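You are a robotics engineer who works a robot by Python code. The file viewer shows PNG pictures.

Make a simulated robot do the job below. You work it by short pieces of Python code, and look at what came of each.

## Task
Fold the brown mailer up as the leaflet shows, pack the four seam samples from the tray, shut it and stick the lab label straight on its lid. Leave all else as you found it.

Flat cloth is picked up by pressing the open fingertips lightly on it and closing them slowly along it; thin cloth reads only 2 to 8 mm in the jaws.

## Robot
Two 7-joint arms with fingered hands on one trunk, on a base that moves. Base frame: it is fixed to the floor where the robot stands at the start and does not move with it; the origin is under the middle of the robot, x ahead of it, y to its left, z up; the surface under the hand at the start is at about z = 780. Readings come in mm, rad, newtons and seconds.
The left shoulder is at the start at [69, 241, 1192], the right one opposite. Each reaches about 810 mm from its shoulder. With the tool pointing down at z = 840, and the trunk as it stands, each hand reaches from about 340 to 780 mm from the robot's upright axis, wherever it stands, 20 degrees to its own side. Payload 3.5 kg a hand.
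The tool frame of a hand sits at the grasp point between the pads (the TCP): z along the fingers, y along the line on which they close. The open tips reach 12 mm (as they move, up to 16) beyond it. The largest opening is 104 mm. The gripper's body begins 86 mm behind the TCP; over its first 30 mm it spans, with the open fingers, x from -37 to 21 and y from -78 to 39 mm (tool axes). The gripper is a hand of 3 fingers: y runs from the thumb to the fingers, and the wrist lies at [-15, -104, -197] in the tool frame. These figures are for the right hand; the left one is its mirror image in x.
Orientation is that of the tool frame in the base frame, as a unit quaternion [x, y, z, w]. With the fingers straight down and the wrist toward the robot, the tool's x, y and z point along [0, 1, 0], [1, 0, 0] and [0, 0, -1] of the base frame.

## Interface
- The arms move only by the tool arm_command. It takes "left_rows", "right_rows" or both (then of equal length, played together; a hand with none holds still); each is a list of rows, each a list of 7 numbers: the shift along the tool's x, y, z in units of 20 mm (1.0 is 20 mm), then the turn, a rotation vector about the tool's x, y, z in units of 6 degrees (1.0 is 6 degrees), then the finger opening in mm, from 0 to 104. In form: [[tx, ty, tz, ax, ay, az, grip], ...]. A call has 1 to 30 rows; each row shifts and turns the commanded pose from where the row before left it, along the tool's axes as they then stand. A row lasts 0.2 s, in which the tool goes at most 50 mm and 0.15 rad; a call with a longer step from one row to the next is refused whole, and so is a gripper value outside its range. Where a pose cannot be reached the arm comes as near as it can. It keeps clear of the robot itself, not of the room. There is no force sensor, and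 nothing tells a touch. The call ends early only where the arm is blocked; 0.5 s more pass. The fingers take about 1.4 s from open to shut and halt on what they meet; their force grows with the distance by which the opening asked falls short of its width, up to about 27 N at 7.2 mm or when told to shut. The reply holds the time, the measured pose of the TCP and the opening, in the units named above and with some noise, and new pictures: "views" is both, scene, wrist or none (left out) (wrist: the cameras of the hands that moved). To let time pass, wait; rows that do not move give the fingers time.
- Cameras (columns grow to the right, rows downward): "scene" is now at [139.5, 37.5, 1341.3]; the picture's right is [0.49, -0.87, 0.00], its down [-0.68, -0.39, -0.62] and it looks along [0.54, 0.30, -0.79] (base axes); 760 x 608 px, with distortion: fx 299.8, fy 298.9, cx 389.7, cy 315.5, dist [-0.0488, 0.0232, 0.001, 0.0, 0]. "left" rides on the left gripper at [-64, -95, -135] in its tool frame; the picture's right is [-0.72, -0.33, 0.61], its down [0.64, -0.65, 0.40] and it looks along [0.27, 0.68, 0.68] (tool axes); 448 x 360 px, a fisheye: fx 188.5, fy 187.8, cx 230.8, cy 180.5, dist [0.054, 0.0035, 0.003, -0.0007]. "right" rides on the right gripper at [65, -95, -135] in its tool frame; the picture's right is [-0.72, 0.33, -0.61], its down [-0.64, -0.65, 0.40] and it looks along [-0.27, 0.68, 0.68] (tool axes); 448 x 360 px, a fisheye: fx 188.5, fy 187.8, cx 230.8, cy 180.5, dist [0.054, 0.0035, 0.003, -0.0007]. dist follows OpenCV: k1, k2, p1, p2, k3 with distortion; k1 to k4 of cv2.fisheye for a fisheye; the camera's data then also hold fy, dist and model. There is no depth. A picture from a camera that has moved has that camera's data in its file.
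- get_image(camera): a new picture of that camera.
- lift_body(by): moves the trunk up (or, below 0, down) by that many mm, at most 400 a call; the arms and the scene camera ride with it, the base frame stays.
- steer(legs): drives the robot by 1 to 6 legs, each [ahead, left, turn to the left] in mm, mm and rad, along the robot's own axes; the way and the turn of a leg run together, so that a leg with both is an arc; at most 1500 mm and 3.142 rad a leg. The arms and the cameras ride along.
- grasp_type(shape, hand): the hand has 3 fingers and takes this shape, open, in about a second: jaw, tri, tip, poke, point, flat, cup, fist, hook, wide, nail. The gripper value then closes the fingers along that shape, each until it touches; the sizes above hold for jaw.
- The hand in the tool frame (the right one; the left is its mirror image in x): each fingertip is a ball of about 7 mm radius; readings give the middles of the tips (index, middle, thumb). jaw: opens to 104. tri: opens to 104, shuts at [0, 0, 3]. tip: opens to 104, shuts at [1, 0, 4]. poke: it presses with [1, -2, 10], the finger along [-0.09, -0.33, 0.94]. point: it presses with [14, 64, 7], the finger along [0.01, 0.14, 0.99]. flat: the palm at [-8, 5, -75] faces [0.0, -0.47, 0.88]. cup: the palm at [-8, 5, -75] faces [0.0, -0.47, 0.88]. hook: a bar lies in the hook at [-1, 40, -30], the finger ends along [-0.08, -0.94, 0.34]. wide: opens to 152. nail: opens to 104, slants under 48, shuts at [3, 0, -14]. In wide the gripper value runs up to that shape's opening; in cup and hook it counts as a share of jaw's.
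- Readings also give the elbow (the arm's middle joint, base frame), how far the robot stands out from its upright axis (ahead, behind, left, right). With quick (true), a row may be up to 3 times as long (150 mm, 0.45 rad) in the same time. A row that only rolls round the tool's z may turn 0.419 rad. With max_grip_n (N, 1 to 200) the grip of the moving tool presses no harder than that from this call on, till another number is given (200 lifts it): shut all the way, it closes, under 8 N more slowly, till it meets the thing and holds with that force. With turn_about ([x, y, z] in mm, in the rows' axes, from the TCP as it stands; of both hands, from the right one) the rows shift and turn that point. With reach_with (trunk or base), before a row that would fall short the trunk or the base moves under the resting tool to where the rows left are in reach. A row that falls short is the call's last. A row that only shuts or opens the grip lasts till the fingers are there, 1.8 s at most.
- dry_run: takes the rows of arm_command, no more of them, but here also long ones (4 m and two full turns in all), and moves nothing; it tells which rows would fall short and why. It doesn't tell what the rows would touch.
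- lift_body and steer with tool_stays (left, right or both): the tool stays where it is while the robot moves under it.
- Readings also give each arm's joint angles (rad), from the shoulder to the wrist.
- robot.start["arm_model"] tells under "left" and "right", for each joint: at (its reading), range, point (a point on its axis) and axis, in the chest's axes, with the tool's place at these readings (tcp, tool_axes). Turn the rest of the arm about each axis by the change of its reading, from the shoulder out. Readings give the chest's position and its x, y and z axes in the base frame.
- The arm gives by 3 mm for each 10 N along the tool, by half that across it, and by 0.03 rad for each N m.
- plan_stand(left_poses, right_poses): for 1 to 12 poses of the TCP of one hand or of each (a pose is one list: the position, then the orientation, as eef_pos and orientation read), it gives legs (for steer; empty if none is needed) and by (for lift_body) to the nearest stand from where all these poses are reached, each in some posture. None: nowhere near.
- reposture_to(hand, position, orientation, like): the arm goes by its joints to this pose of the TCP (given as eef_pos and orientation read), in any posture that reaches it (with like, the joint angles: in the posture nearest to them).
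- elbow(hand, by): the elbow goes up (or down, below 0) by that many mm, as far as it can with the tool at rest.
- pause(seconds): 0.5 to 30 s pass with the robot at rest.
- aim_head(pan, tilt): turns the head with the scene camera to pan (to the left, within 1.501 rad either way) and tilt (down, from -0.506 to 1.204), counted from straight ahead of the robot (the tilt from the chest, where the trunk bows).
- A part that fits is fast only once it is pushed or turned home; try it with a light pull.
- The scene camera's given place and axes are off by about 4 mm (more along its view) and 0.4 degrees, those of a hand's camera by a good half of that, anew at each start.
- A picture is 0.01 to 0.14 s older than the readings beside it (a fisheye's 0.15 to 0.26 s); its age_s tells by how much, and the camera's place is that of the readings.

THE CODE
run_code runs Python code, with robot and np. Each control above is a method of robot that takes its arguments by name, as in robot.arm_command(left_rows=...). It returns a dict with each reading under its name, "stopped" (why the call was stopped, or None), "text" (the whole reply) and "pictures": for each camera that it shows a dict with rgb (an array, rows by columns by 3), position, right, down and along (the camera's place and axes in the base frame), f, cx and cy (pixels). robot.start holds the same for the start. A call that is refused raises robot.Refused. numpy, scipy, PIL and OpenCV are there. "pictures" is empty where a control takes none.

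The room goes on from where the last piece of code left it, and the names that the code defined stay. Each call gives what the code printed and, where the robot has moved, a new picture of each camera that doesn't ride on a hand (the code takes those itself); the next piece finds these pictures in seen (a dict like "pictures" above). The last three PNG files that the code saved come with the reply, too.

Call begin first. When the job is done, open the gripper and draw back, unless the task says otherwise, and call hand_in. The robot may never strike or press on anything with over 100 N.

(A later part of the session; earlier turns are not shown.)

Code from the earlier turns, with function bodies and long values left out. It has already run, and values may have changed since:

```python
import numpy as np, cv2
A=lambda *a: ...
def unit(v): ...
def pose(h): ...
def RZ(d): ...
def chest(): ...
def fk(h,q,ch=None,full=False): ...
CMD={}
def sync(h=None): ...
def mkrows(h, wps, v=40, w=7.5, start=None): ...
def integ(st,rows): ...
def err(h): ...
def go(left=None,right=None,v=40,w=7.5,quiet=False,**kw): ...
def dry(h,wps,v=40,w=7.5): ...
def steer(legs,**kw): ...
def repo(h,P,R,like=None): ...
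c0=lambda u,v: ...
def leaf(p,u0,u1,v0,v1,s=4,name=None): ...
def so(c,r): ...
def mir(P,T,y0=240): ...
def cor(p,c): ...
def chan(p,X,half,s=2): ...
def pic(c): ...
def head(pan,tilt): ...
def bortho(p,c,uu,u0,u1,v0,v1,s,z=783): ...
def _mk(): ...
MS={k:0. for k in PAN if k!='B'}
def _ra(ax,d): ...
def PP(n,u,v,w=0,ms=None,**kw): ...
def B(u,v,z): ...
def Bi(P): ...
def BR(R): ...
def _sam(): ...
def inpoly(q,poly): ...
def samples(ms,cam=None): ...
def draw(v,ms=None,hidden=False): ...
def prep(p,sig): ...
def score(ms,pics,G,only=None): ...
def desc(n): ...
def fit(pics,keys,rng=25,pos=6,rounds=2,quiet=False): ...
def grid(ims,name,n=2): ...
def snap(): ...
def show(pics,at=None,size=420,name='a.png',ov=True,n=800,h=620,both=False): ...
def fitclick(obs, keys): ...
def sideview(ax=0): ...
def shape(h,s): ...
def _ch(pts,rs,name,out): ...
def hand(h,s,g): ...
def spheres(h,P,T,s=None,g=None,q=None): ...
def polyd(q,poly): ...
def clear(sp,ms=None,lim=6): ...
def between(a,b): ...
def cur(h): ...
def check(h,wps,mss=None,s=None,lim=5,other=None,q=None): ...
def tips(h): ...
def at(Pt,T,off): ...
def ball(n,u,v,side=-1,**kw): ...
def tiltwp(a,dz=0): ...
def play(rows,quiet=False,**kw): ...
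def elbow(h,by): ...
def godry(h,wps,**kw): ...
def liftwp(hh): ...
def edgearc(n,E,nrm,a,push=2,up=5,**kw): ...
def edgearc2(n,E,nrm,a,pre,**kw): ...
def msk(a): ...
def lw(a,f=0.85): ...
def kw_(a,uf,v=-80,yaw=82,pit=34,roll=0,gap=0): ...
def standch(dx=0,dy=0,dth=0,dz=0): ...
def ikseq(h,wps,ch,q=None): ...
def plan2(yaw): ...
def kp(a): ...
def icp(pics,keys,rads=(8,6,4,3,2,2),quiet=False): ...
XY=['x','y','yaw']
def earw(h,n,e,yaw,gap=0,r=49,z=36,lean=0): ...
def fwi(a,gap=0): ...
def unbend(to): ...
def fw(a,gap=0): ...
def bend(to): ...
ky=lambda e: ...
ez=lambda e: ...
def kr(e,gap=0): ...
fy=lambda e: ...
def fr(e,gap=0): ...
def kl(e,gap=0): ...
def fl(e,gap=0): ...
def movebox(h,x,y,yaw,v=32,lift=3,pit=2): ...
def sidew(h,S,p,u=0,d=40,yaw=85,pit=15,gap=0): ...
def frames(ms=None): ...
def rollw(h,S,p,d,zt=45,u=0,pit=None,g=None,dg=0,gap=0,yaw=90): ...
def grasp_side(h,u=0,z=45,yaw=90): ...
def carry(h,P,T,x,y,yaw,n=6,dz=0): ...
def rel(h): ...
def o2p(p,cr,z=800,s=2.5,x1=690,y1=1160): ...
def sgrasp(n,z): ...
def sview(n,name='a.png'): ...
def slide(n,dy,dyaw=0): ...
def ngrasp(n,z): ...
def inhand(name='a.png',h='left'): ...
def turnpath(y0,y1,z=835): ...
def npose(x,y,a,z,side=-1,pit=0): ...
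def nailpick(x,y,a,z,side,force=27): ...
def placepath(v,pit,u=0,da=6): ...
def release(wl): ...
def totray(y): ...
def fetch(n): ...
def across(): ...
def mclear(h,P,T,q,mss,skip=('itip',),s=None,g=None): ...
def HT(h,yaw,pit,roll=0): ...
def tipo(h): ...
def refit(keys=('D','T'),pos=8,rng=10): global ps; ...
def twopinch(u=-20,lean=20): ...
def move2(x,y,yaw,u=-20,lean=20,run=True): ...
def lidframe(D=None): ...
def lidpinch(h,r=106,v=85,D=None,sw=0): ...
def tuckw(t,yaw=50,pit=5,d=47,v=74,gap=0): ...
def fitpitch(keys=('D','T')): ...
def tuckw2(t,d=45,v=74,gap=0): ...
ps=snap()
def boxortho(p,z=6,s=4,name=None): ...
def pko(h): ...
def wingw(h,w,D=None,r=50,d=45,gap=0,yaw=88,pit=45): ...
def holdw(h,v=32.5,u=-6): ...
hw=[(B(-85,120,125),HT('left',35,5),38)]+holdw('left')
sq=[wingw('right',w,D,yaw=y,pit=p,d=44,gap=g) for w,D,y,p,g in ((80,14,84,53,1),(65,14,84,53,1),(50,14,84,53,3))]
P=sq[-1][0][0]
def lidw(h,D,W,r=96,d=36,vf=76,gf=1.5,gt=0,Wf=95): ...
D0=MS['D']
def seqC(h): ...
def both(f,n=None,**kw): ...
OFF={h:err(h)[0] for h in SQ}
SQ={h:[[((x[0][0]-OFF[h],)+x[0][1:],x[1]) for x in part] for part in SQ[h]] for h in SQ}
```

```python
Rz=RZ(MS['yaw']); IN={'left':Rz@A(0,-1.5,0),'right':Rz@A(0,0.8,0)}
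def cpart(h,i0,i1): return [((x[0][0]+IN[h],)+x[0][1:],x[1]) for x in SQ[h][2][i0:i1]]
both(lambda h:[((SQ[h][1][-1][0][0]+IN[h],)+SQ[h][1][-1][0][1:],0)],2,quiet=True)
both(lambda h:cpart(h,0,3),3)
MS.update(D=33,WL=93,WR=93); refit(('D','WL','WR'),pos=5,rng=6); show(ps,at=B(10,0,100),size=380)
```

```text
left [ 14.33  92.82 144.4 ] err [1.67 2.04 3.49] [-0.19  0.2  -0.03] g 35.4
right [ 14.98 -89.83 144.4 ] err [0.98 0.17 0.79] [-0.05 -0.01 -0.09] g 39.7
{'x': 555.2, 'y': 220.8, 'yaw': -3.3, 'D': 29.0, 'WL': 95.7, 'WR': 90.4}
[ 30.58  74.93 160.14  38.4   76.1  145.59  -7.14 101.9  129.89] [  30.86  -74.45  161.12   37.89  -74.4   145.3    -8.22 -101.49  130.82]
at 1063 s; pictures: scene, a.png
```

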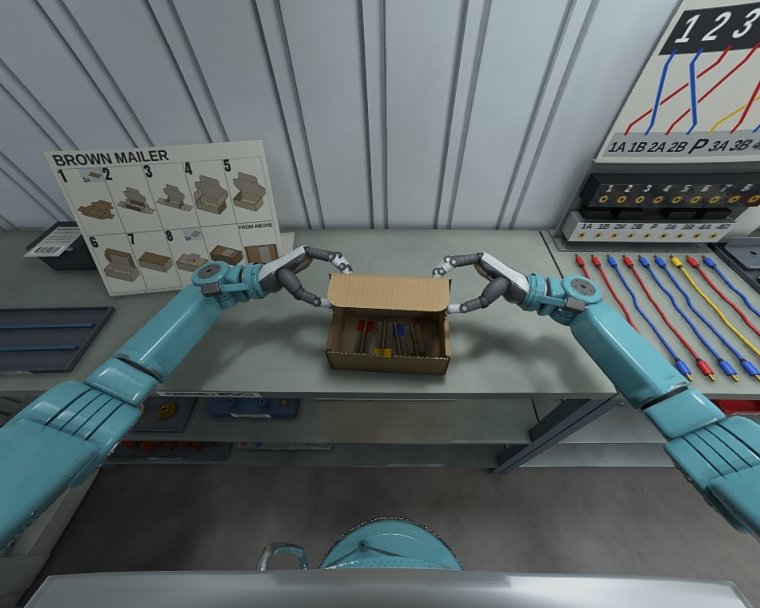

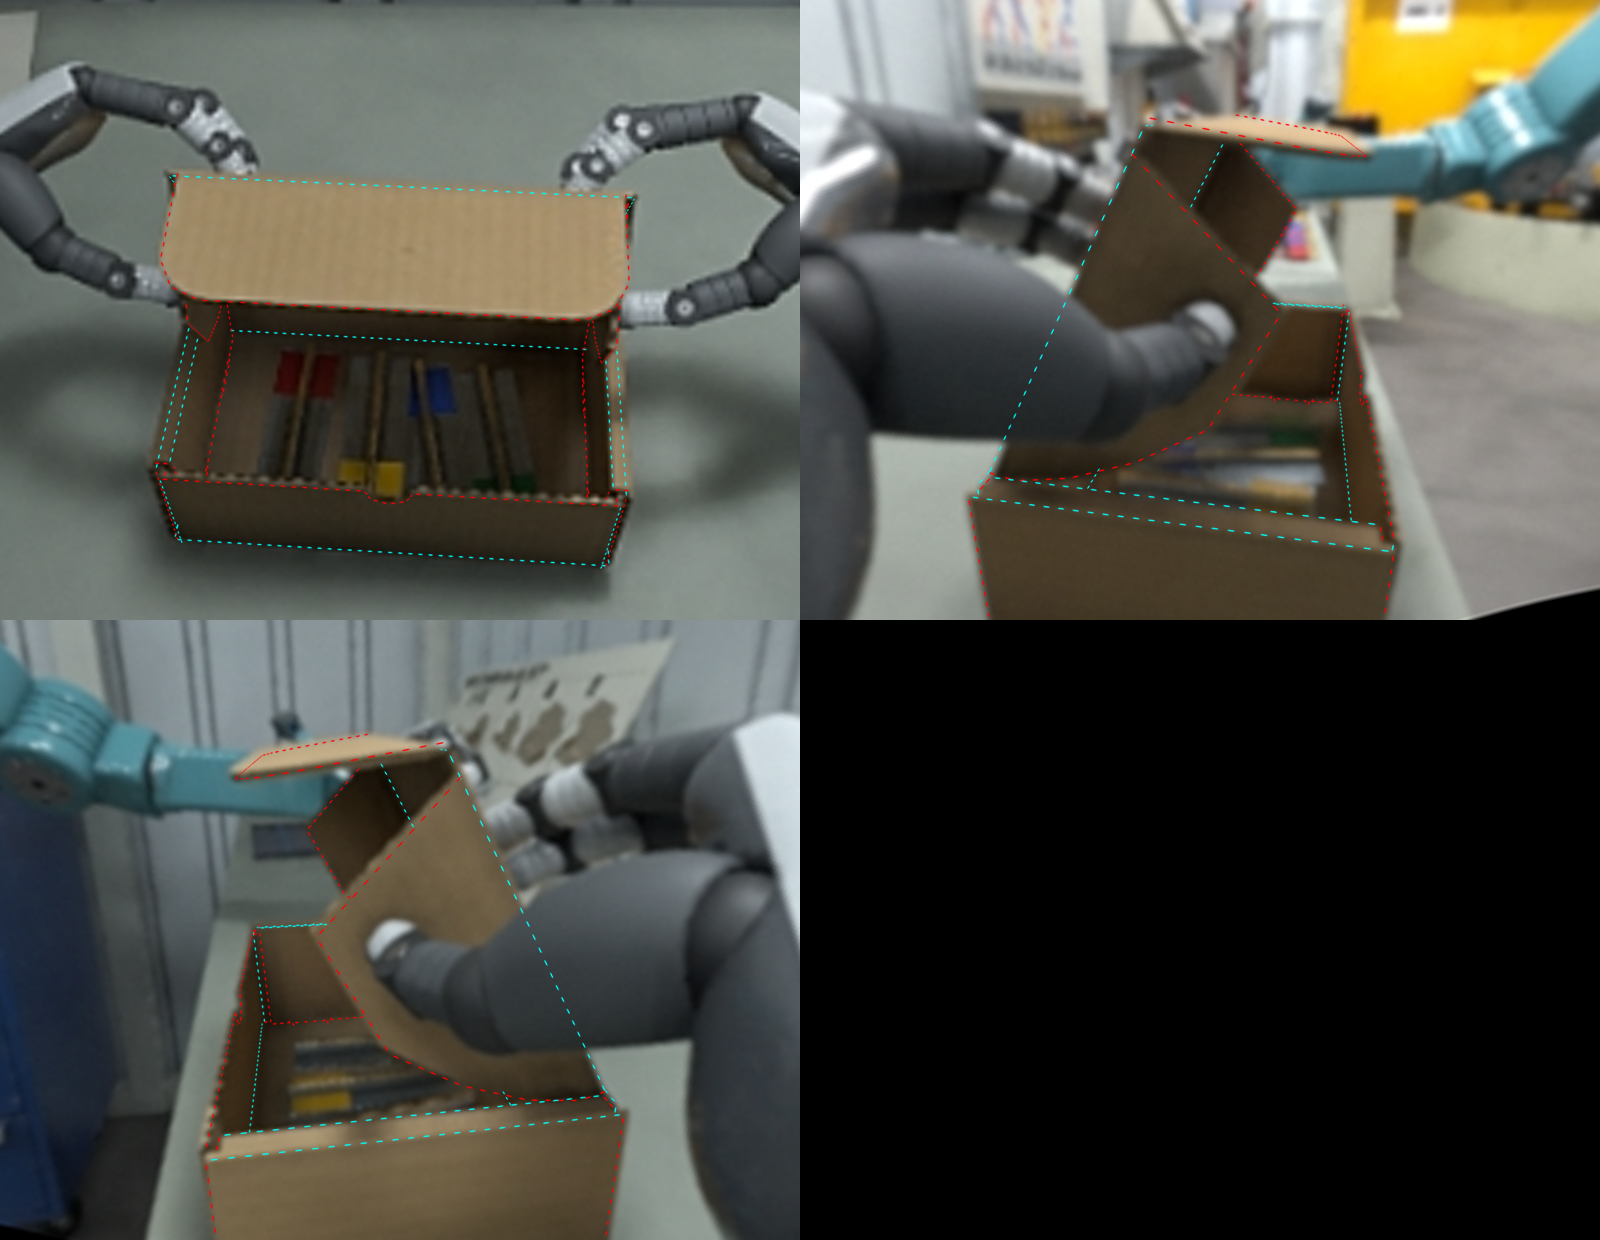

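```python
IN['right']=Rz@A(0,1.8,0)
both(lambda h:cpart(h,2,3),2,quiet=True)
both(lambda h:cpart(h,3,5),3)
MS.update(D=45,WL=94,WR=94); refit(('D','WL','WR','T'),pos=5,rng=6); show(ps,at=B(0,0,90),size=340)
```

```text
left [ -6.18  90.22 123.5 ] err [-2.49  0.56  2.06] [-0.19  0.04  0.02] g 39.7
right [ -4.46 -90.78 122.  ] err [-0.64 -0.81 -2.14] [-0.17 -0.11  0.03] g 39.5
{'x': 554.9, 'y': 221.4, 'yaw': -3.6, 'D': 46.5, 'WL': 96.6, 'WR': 92.7, 'T': 68.4}
[  4.4   74.2  142.83  16.71  73.55 131.11 -23.95 100.76 105.18] [   6.21  -74.63  142.71   18.84  -74.9   129.44  -21.41 -101.68  103.08]
at 1067 s; pictures: scene, a.png
```

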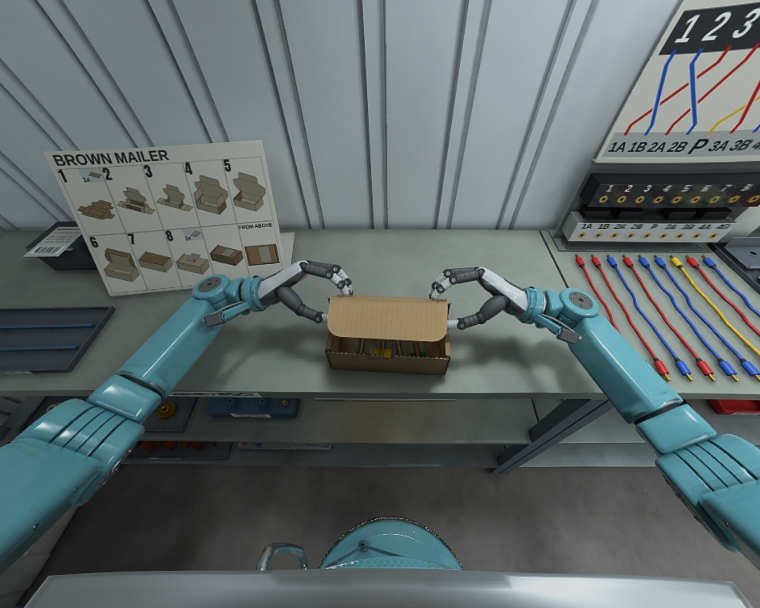

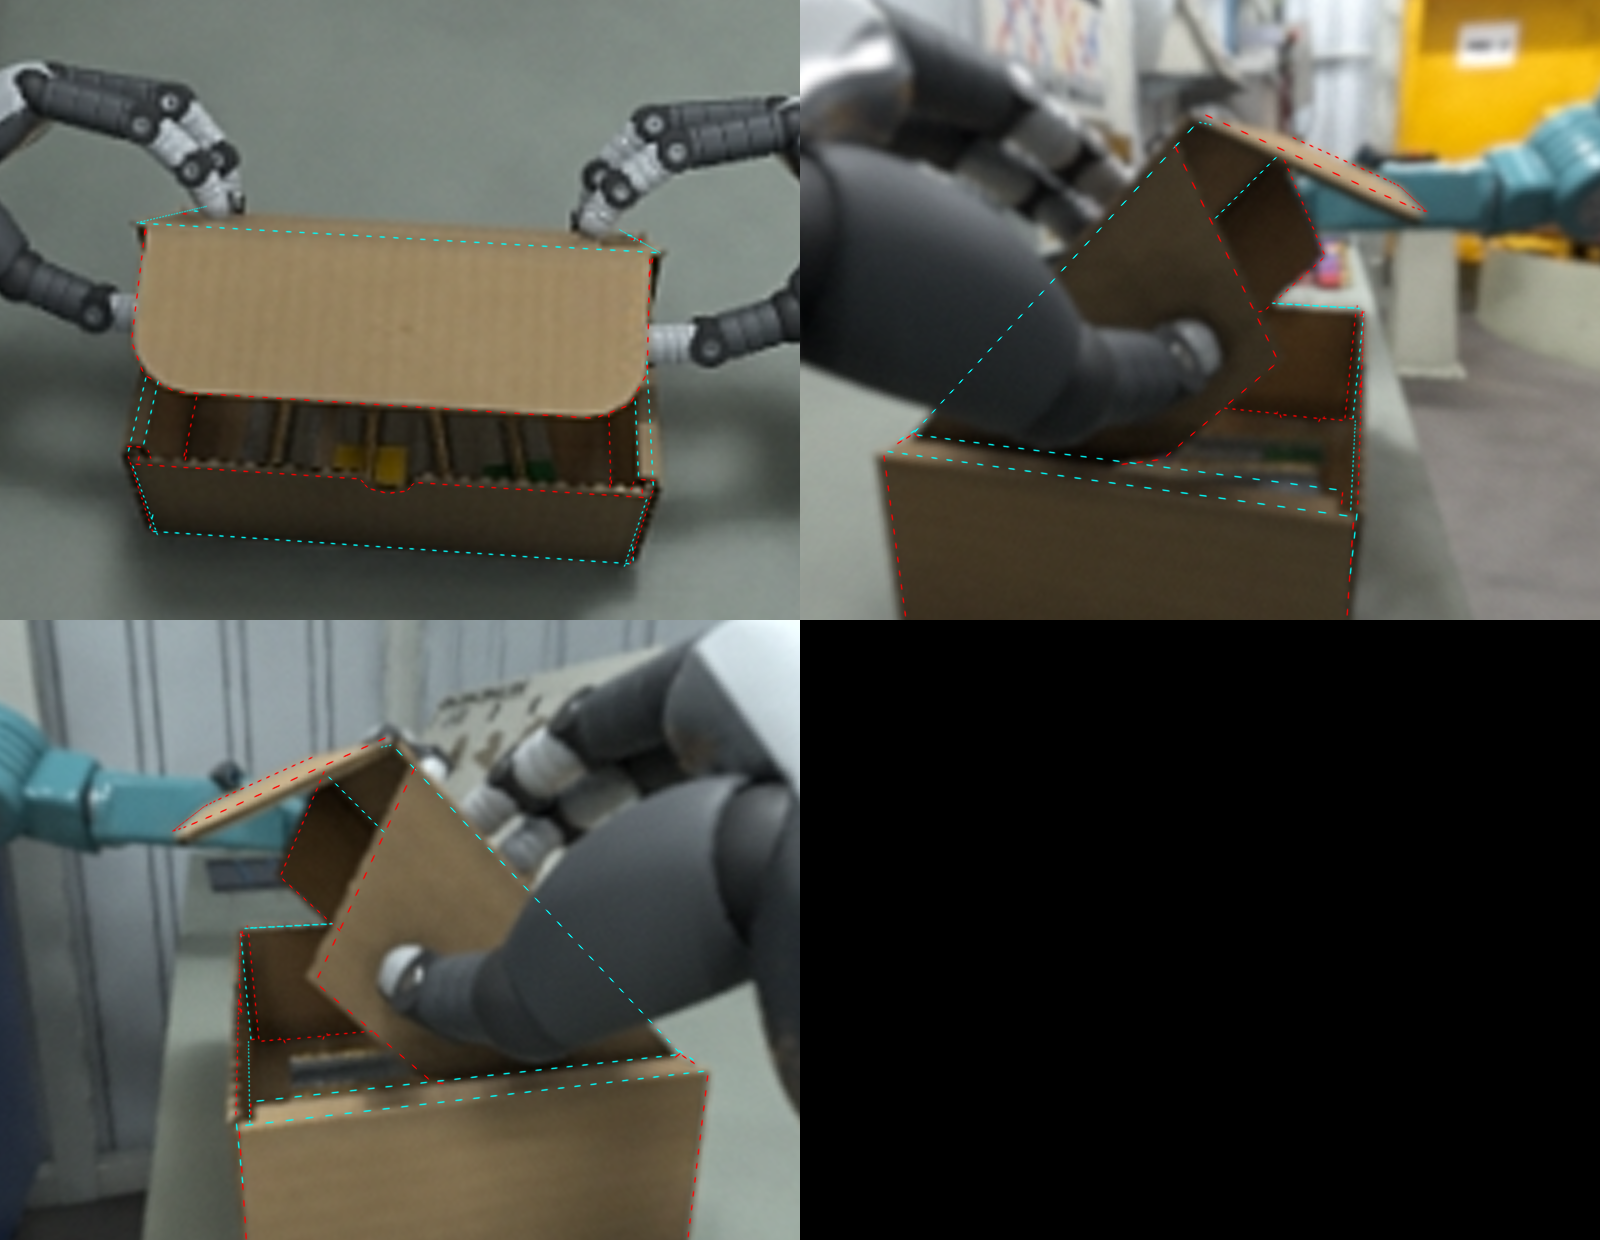

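```python
SQ={h:SQ[h][:2]+[SQ[h][2][:5]+[((lambda x:((x[0][0]-OFF[h],)+x[0][1:],x[1]))(lidw(h,57,94,r=90,gt=0.5,gf=3.5,Wf=94)))]] for h in SQ}
both(lambda h:cpart(h,5,6),4)
MS.update(D=55); refit(('D','WL','WR','T'),pos=4,rng=4)
go(**{h:[(CMD[h][0]+Rz@A(0,s*9,0),CMD[h][1],None,5)] for h,s in(('left',1),('right',-1))})
MS.update(WL=89,WR=89); refit(('D','WL','WR','T'),pos=4,rng=4); show(ps,at=B(0,0,90),size=340)
```

```text
left [-13.75  89.85 111.  ] err [-1.86  0.34  2.  ] [-0.17  0.19  0.25] g 36.6
right [-10.89 -90.01 110.9 ] err [ 1.26  0.03 -0.8 ] [-0.1  -0.1  -0.07] g 39.1
{'x': 554.4, 'y': 219.3, 'yaw': -3.2, 'D': 55.6, 'WL': 98.2, 'WR': 91.9, 'T': 65.9}
[ -5.45  75.7  132.87   8.44  75.84 122.02 -26.75 101.46  89.64] [ -4.36 -71.73 131.74  10.16 -71.63 121.79 -25.53 -97.31  90.36]
left [-11.8  101.83 112.2 ] err [-0.86  1.06  3.2 ] [-0.19  0.29  0.19] g 40.3
right [-12.08 -95.99 110.9 ] err [ 0.46  0.91 -0.8 ] [-0.04 -0.07 -0.09] g 38.8
{'x': 554.7, 'y': 220.7, 'yaw': -3.1, 'D': 55.5, 'WL': 105.2, 'WR': 87.9, 'T': 67.1}
[ -5.52  84.25 132.81   9.84  83.54 124.08 -26.36 110.94  90.81] [  -4.5   -80.97  132.59    8.95  -81.22  121.8   -26.78 -106.83   90.35]
at 1070 s; pictures: scene, a.png
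```

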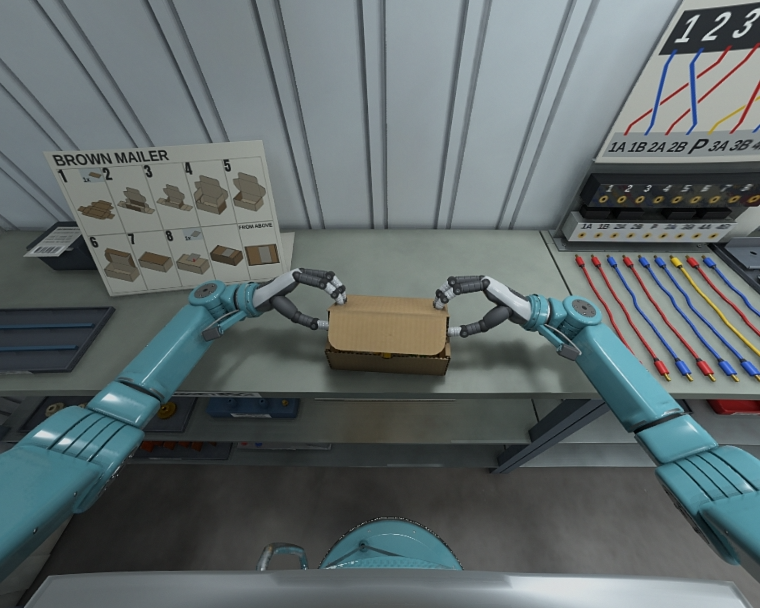

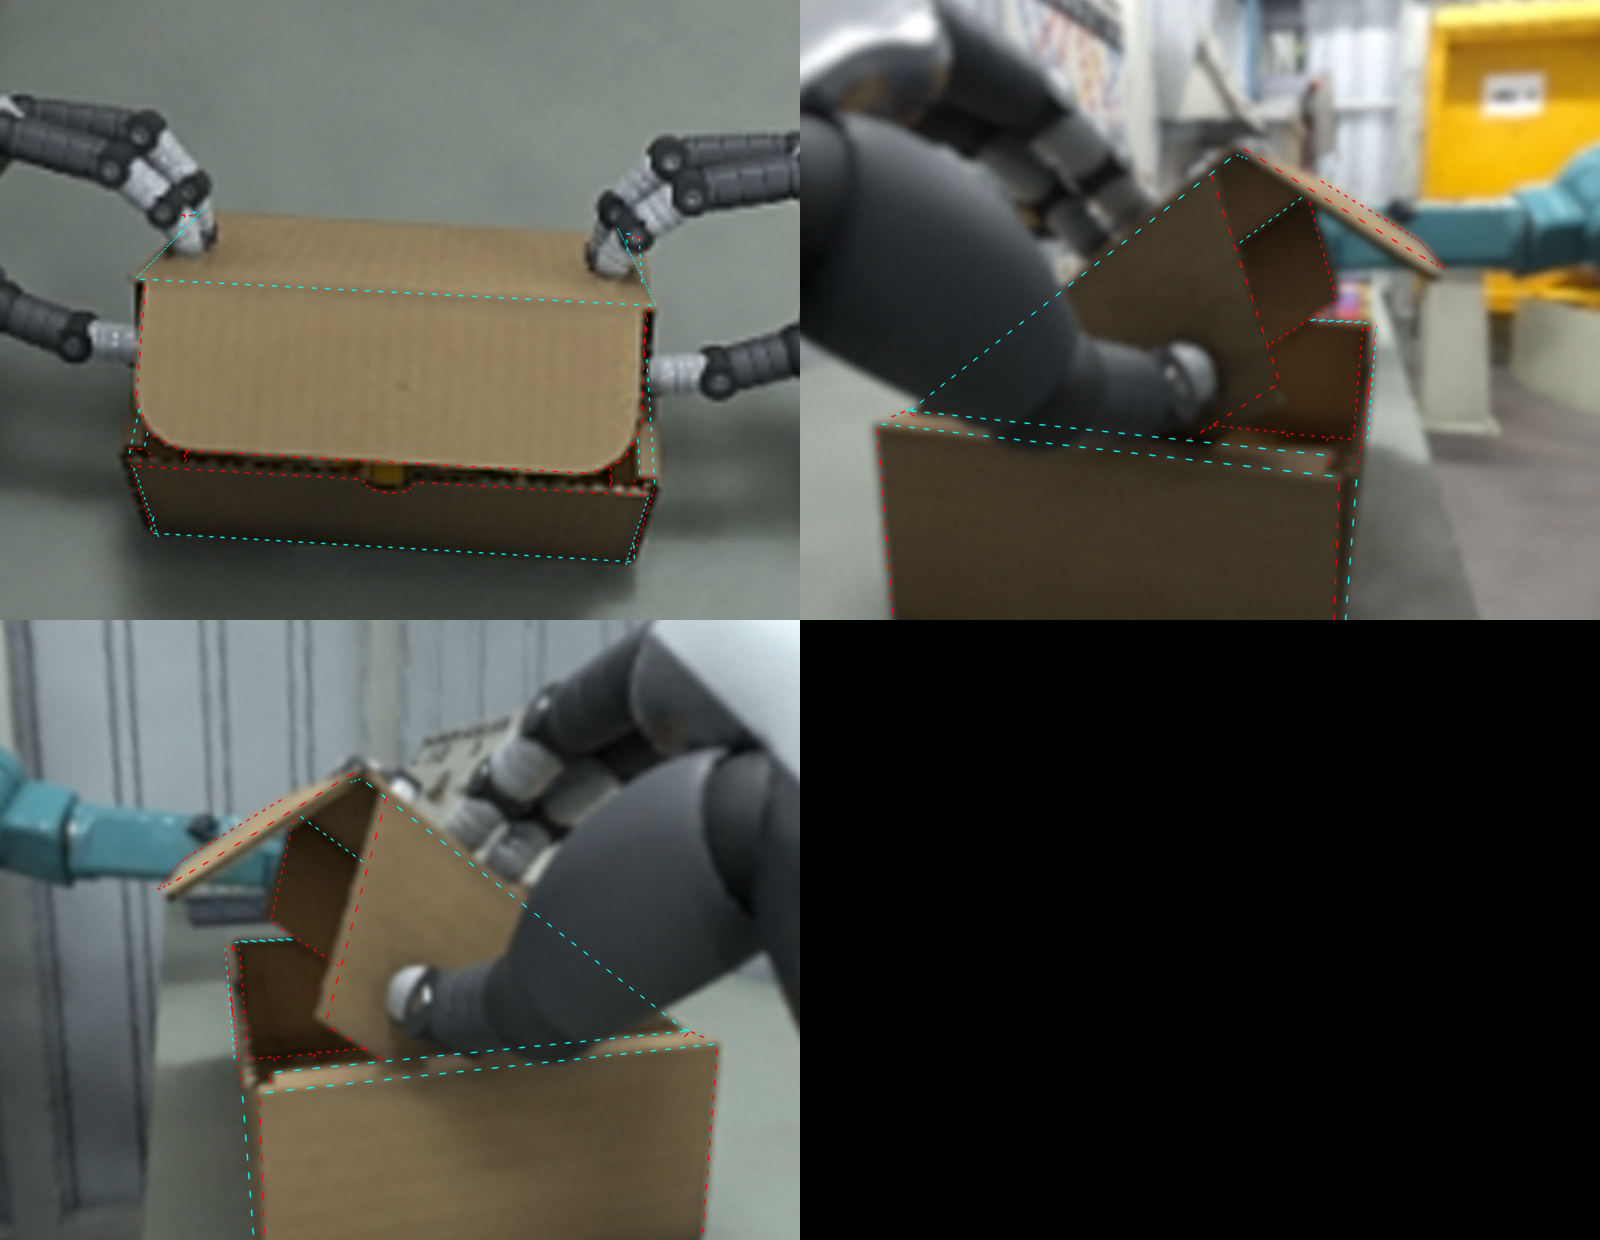

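```python
MS.update(WL=89,WR=89)
nrm=-lidframe()[:,2]
P,T=CMD['right']
go(right=[(P+nrm*8+Rz@A(0,-8,0),T,None,3),(P+nrm*20+Rz@A(0,-70,10),T),(B(-90,-220,150),HT('right',70,25))],v=20)
refit(('D','T'),pos=3,rng=4)
P,T=CMD['left']
go(left=[(P+nrm*7,T,None,5)])
robot.pause(seconds=1.5)
refit(('D','T'),pos=3,rng=6); show(ps,at=B(0,0,90),size=340)
```

```text
right [ -89.73 -220.22  148.2 ] err [ 0.25 -0.23 -1.8 ] [-0.29 -0.21 -0.18] g 39.5
{'x': 554.5, 'y': 222.5, 'yaw': -3.2, 'D': 55.6, 'T': 68.9}
[ -5.1   82.53 132.61  10.26  81.83 123.88 -25.96 109.2   90.61] [ -87.04 -196.64  155.29  -69.89 -201.89  155.17  -97.61 -244.95  134.54]
left [ -7.13  98.86 117.4 ] err [-0.37  1.29  2.74] [-0.19  0.29  0.19] g 38.8
{'x': 554.8, 'y': 221.8, 'yaw': -3.1, 'D': 51.2, 'T': 69.2}
[  0.11  83.58 137.73  14.44  82.6  129.28 -21.74 110.02  96.01] [ -87.53 -195.89  155.45  -70.39 -201.16  155.29  -98.2  -244.14  134.59]
at 1078 s; pictures: scene, a.png
```

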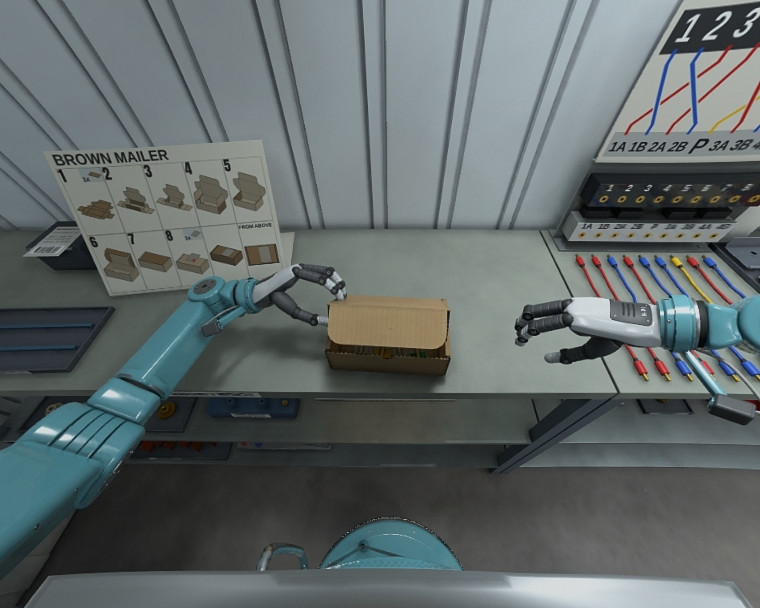

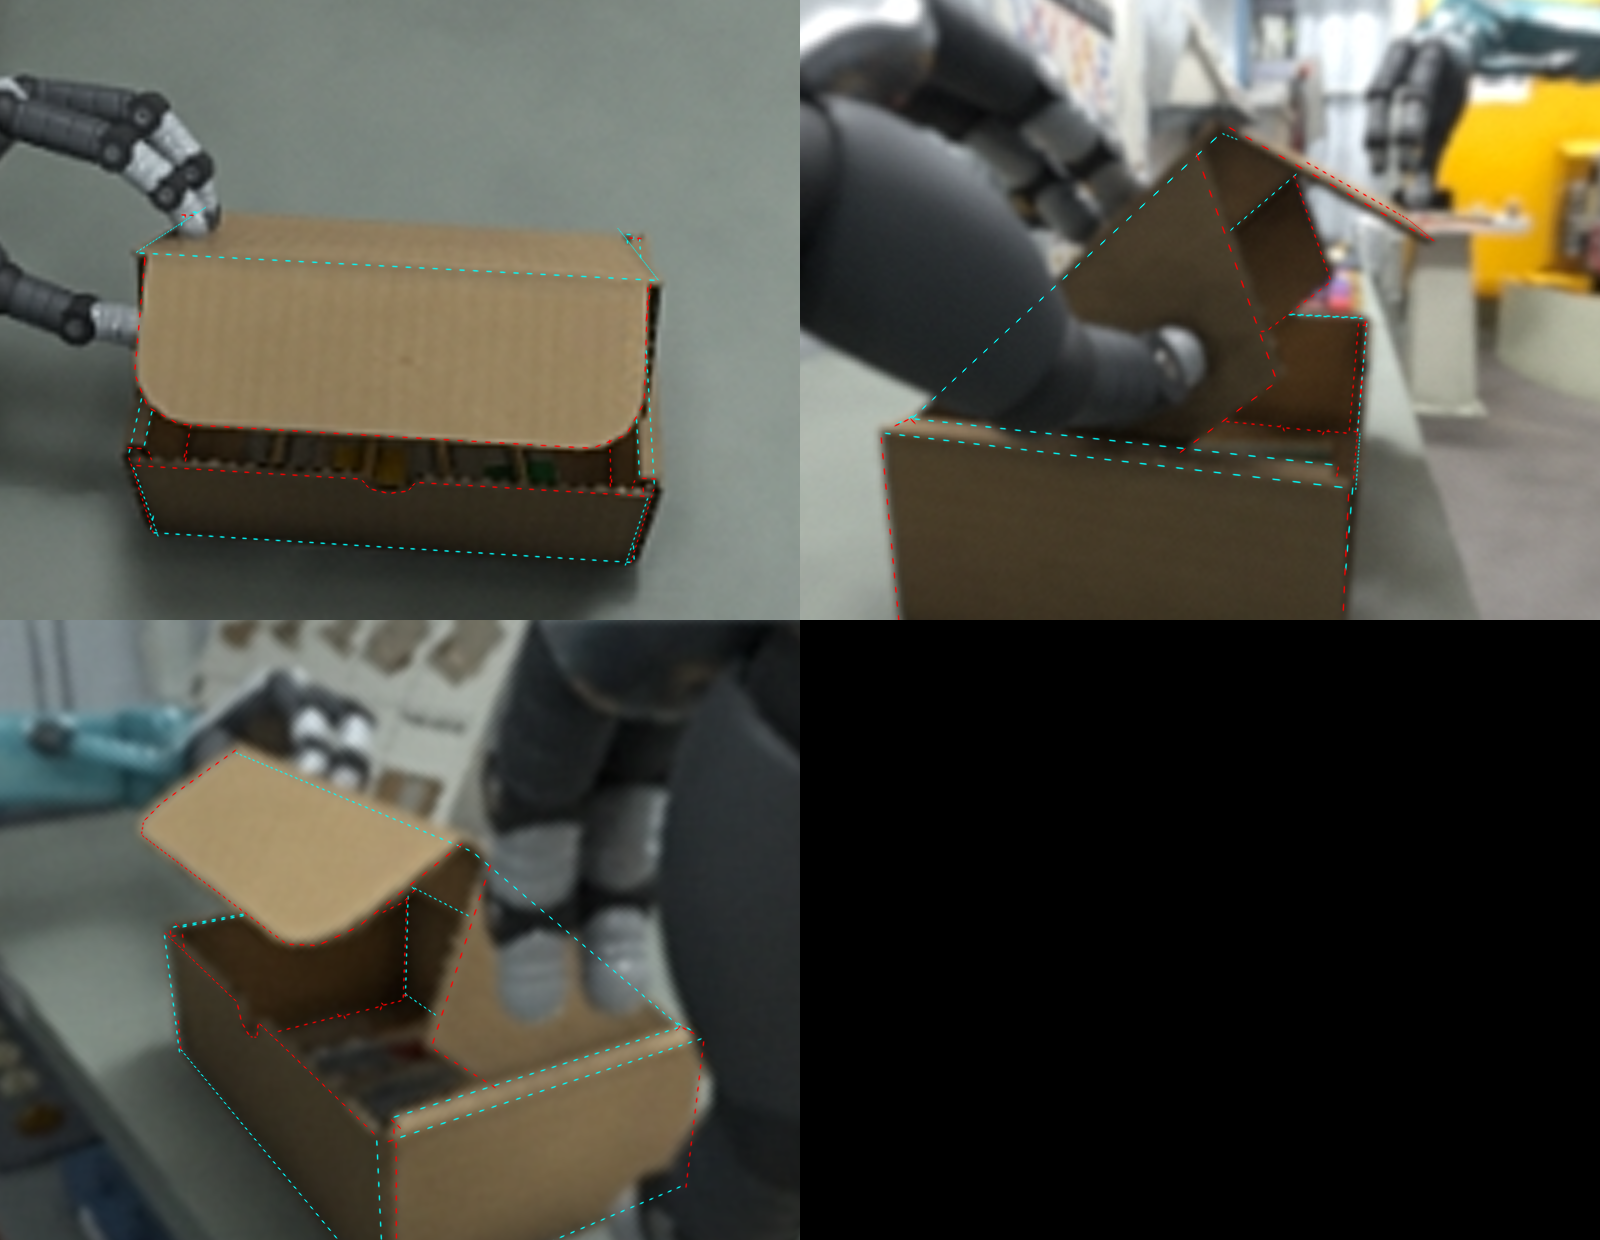

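```python
shape('right','poke'); sync('right')
def topw(h,D,r=72,v=-8,gap=0,yaw=75,pit=12):
    T=HT(h,yaw,pit); return (at(PP('D',135.2+r,v,-7.8-gap,D=D),T,pko(h)),T),dict(D=D)
sq=[topw('right',51,gap=45),topw('right',51,gap=10),topw('right',51),topw('right',55)]
pre=[(sq[0][0][0]+A(-30,-120,25),sq[0][0][1])]
check('right',pre+[s[0] for s in sq],[{}]+[s[1] for s in sq],lim=10)
godry('right',pre+[s[0] for s in sq[:2]],v=25)
e=err('right')[0]; OFR=e.copy()
go(right=[(s[0][0]-OFR,s[0][1],None,3) for s in sq[2:]])
MS['D']=55; refit(('D','T'),pos=3,rng=5); show(ps,at=B(0,0,90),size=340)
```

```text
right poke 0.1 [[1.5, 1.4, 3.0], [-9.2, -3.8, -45.3], [13.4, 0.0, -37.4]]
0  {} (200.6, 'middle', 'itip')
1  {} (85.7, 'itip', 'mtip')
2  {'itip-D': 9.7} (71.9, 'middle', 'middle')
3  {'itip-D': -0.3} (67.9, 'middle', 'mtip')
4  {'itip-D': -0.4} (65.9, 'middle', 'mtip')
right [ 29.21  -7.16 134.1 ] err [1.12 2.21 1.11] [0.13 0.26 0.09] g 0.1
right [ 17.29 -10.81 121.9 ] err [0.17 0.87 1.22] [0.13 0.26 0.09] g 0.1
{'x': 554.5, 'y': 219.7, 'yaw': -3.3, 'D': 54.6, 'T': 67.5}
[ -0.19  85.14 139.15  14.08  84.46 129.38 -22.19 111.77  96.11] [ 16.03  -6.36 119.13  22.79 -24.45 167.14   8.84 -18.01 161.35]
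at 1085 s; pictures: scene, a.png
```

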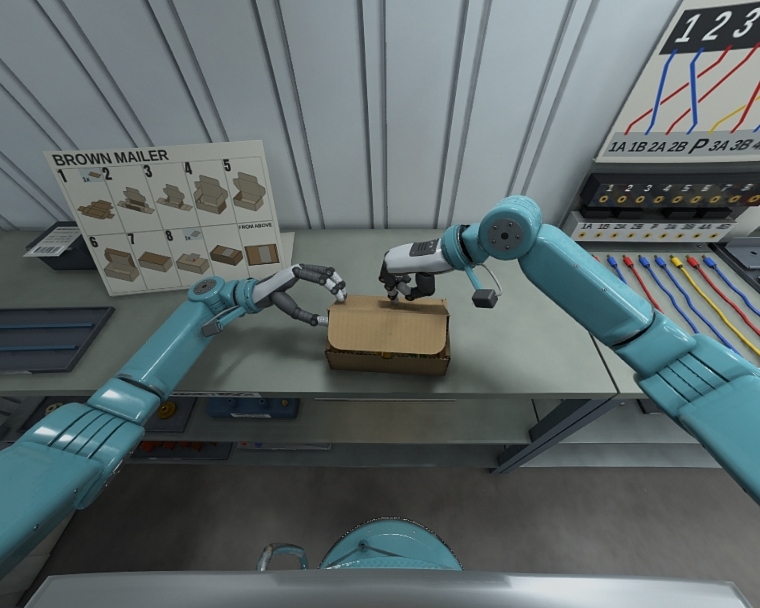

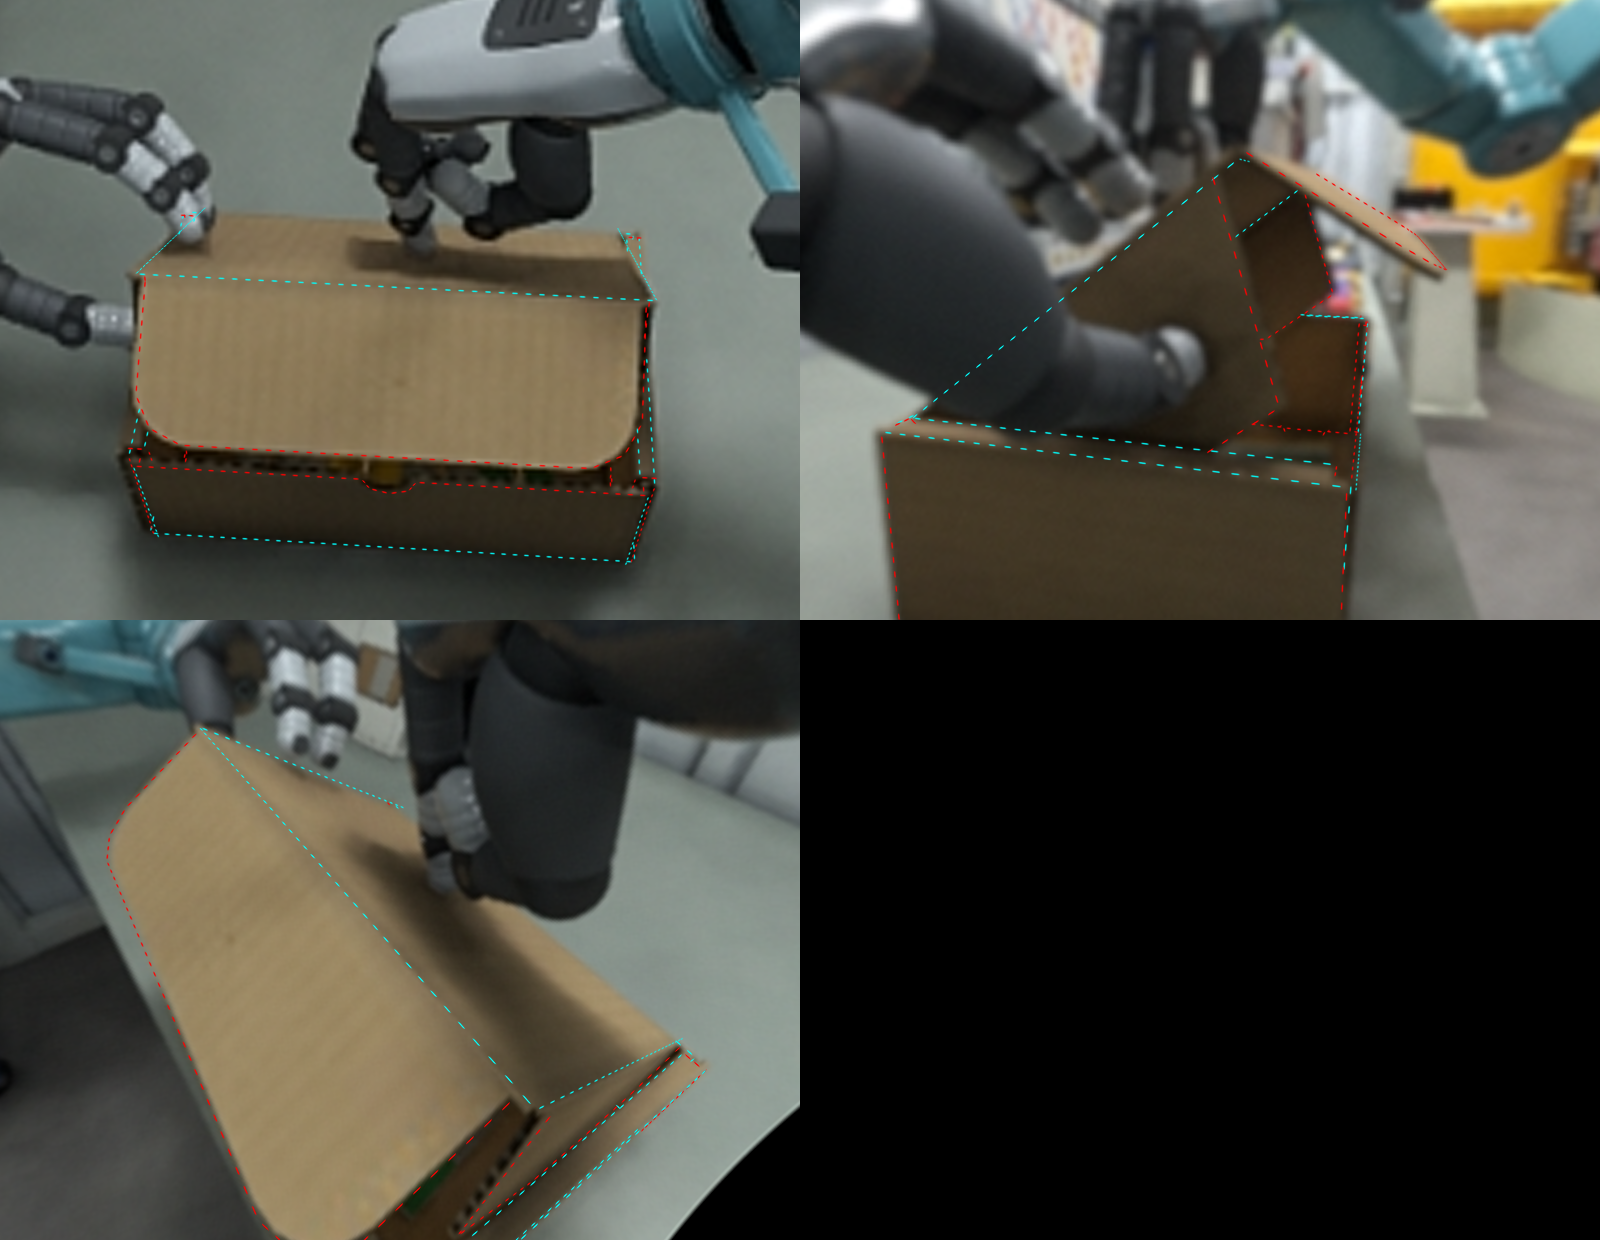

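```python
P,T=CMD['left']
go(left=[(P+nrm*12+Rz@A(0,60,10),T),(B(-90,200,140),HT('left',70,40))],v=25)
shape('left','poke'); sync('left')
print('front wall top',Bi(PP('F',-134.3,40,1.5)))
for D,t in((55,68),(55,100),(55,106),(58,106),(61,106),(63,106),(66,105),(70,103),(75,100),(80,97),(91.5,90)): print(D,t,Bi(PP('T',327.5,40,-1.5,D=D,T=t)),Bi(PP('T',266.2,40,0,D=D,T=t)))
def tpush(D,t,d=46,v=2,gap=0,yaw=60,pit=45):
    T=HT('left',yaw,pit); return (at(PP('T',266.2+d,v,-7.5-gap,D=D,T=t),T,pko('left')),T),dict(D=D,T=t)
sq=[tpush(55,68,gap=25),tpush(55,68,gap=6)]+[tpush(55,t) for t in (68,80,92,102,108)]+[tpush(D,t,d) for D,t,d in((59,108,44),(63,108,42),(68,106,37))]
pre=[(sq[0][0][0]+A(-20,80,20),sq[0][0][1])]
check('left',pre+[s[0] for s in sq],[{}]+[s[1] for s in sq],lim=10); print(dry('left',pre+[s[0] for s in sq])[:300])
```

```text
left [-91.   200.99 141.6 ] err [-0.94  1.04  1.6 ] [-0.06  0.01 -0.2 ] g 38.9
left poke 0.2 [[0.2, 11.4, 5.6], [10.2, -4.5, -43.5], [-36.4, 39.5, -31.0]]
front wall top [-67.85  40.    69.01]
55 68 [-89.57  40.   117.05] [-36.52  40.   147.8 ]
55 100 [-65.21  40.    93.61] [-36.52  40.   147.8 ]
55 106 [-59.39  40.    90.91] [-36.52  40.   147.8 ]
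58 106 [-60.32  40.    84.17] [-40.45  40.   142.18]
61 106 [-60.89  40.    77.39] [-44.09  40.   136.36]
63 106 [-61.07  40.    72.86] [-46.34  40.   132.38]
66 105 [-62.1   40.    66.27] [-49.45  40.   126.27]
70 103 [-63.64  40.    57.48] [-53.1   40.   117.89]
75 100 [-65.25  40.    46.35] [-56.82  40.   107.08]
80 97 [-65.89  40.    35.  ] [-59.58  40.    95.99]
91.5 90 [-63.71  40.     8.58] [-62.21  40.    69.88]
0  {} (126.1, 'middle', 'palm')
1  {} (71.9, 'middle', 'palm')
2  {'itip-T': 4.6} (66.4, 'middle', 'palm')
3  {'itip-T': -1.4} (65.4, 'middle', 'palm')
4  {'itip-T': -1.9} (60.0, 'middle', 'ttip')
5  {'itip-T': -2.4, 'index-T': 8.8} (53.3, 'middle', 'ttip')
6  {'middle-D': 8.5, 'mtip-T': 7.2, 'middle-T': 7.2, 'itip-T': -2.8, 'index-T': 7.0} (47.4, 'middle', 'ttip')
7  {'middle-D': 3.7, 'mtip-T': 4.7, 'middle-T': 3.7, 'itip-T': -3.0, 'index-T': 5.7} (43.6, 'middle', 'ttip')
8  {'middle-D': 0.6, 'mtip-T': 2.9, 'middle-T': 0.6, 'itip-T': -3.1, 'index-T': 4.8} (46.1, 'middle', 'ttip')
9  {'middle-D': -2.1, 'mtip-T': 1.2, 'middle-T': -2.1, 'itip-T': -3.2, 'index-T': 3.9} (49.1, 'middle', 'ttip')
10  {'middle-D': -3.1, 'mtip-D': 5.6, 'mtip-T': -0.2, 'middle-T': -3.1, 'itip-T': -3.3, 'index-T': 3.2} (53.0, 'middle', 'ttip')
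every row is in reach
left fingertips at the last pose, as now bent (base frame): [[499.0, 217.0, 873.0], [487.0, 263.0, 897.0], [464.0, 207.0, 919.0]]
at 1089 s; pictures: scene
```

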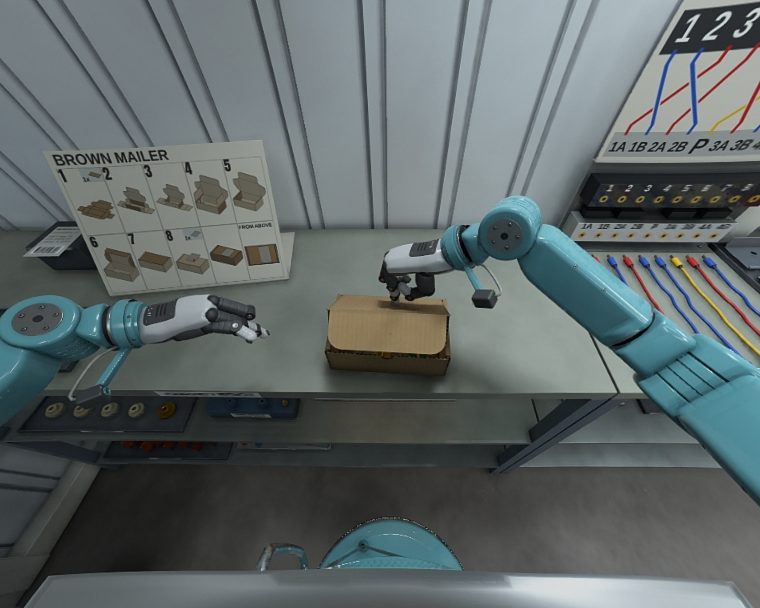

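```python
import inspect
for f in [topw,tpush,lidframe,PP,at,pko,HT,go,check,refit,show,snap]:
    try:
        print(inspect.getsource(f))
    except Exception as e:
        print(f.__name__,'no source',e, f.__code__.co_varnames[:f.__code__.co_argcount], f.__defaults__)
print(MS, XY, OFR)
print(pose('left'),pose('right'))
```

```text
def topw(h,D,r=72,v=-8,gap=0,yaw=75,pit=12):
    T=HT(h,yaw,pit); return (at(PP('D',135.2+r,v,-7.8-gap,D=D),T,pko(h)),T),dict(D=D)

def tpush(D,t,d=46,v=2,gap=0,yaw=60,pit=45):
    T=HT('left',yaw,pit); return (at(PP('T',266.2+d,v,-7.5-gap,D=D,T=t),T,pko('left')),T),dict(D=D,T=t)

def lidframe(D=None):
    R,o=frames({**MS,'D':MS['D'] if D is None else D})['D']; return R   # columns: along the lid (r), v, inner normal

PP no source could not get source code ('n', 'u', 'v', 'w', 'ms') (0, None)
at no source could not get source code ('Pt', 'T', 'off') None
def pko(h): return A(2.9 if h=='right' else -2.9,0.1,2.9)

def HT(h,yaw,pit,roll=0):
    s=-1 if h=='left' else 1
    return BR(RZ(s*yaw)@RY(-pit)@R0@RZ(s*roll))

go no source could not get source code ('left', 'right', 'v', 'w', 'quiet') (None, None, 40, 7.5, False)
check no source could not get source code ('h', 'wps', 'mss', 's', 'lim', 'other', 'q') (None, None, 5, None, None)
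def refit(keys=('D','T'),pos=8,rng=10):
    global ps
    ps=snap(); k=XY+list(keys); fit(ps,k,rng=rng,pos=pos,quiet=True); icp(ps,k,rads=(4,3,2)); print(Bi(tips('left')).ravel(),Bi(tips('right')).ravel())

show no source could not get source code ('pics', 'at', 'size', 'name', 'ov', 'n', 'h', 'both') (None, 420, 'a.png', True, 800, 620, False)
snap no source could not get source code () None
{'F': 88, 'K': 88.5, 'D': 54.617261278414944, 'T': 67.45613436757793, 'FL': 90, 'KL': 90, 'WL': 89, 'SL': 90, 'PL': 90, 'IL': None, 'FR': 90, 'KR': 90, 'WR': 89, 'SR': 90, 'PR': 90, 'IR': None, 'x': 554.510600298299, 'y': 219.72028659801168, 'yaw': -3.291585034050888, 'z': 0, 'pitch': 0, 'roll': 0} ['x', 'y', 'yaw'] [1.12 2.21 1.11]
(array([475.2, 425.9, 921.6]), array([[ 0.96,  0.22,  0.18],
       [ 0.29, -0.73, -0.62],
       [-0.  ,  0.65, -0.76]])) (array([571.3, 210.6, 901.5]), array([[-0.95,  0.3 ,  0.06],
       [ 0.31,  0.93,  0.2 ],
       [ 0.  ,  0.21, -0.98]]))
at 1089 s; pictures: none, as the robot has not moved
```

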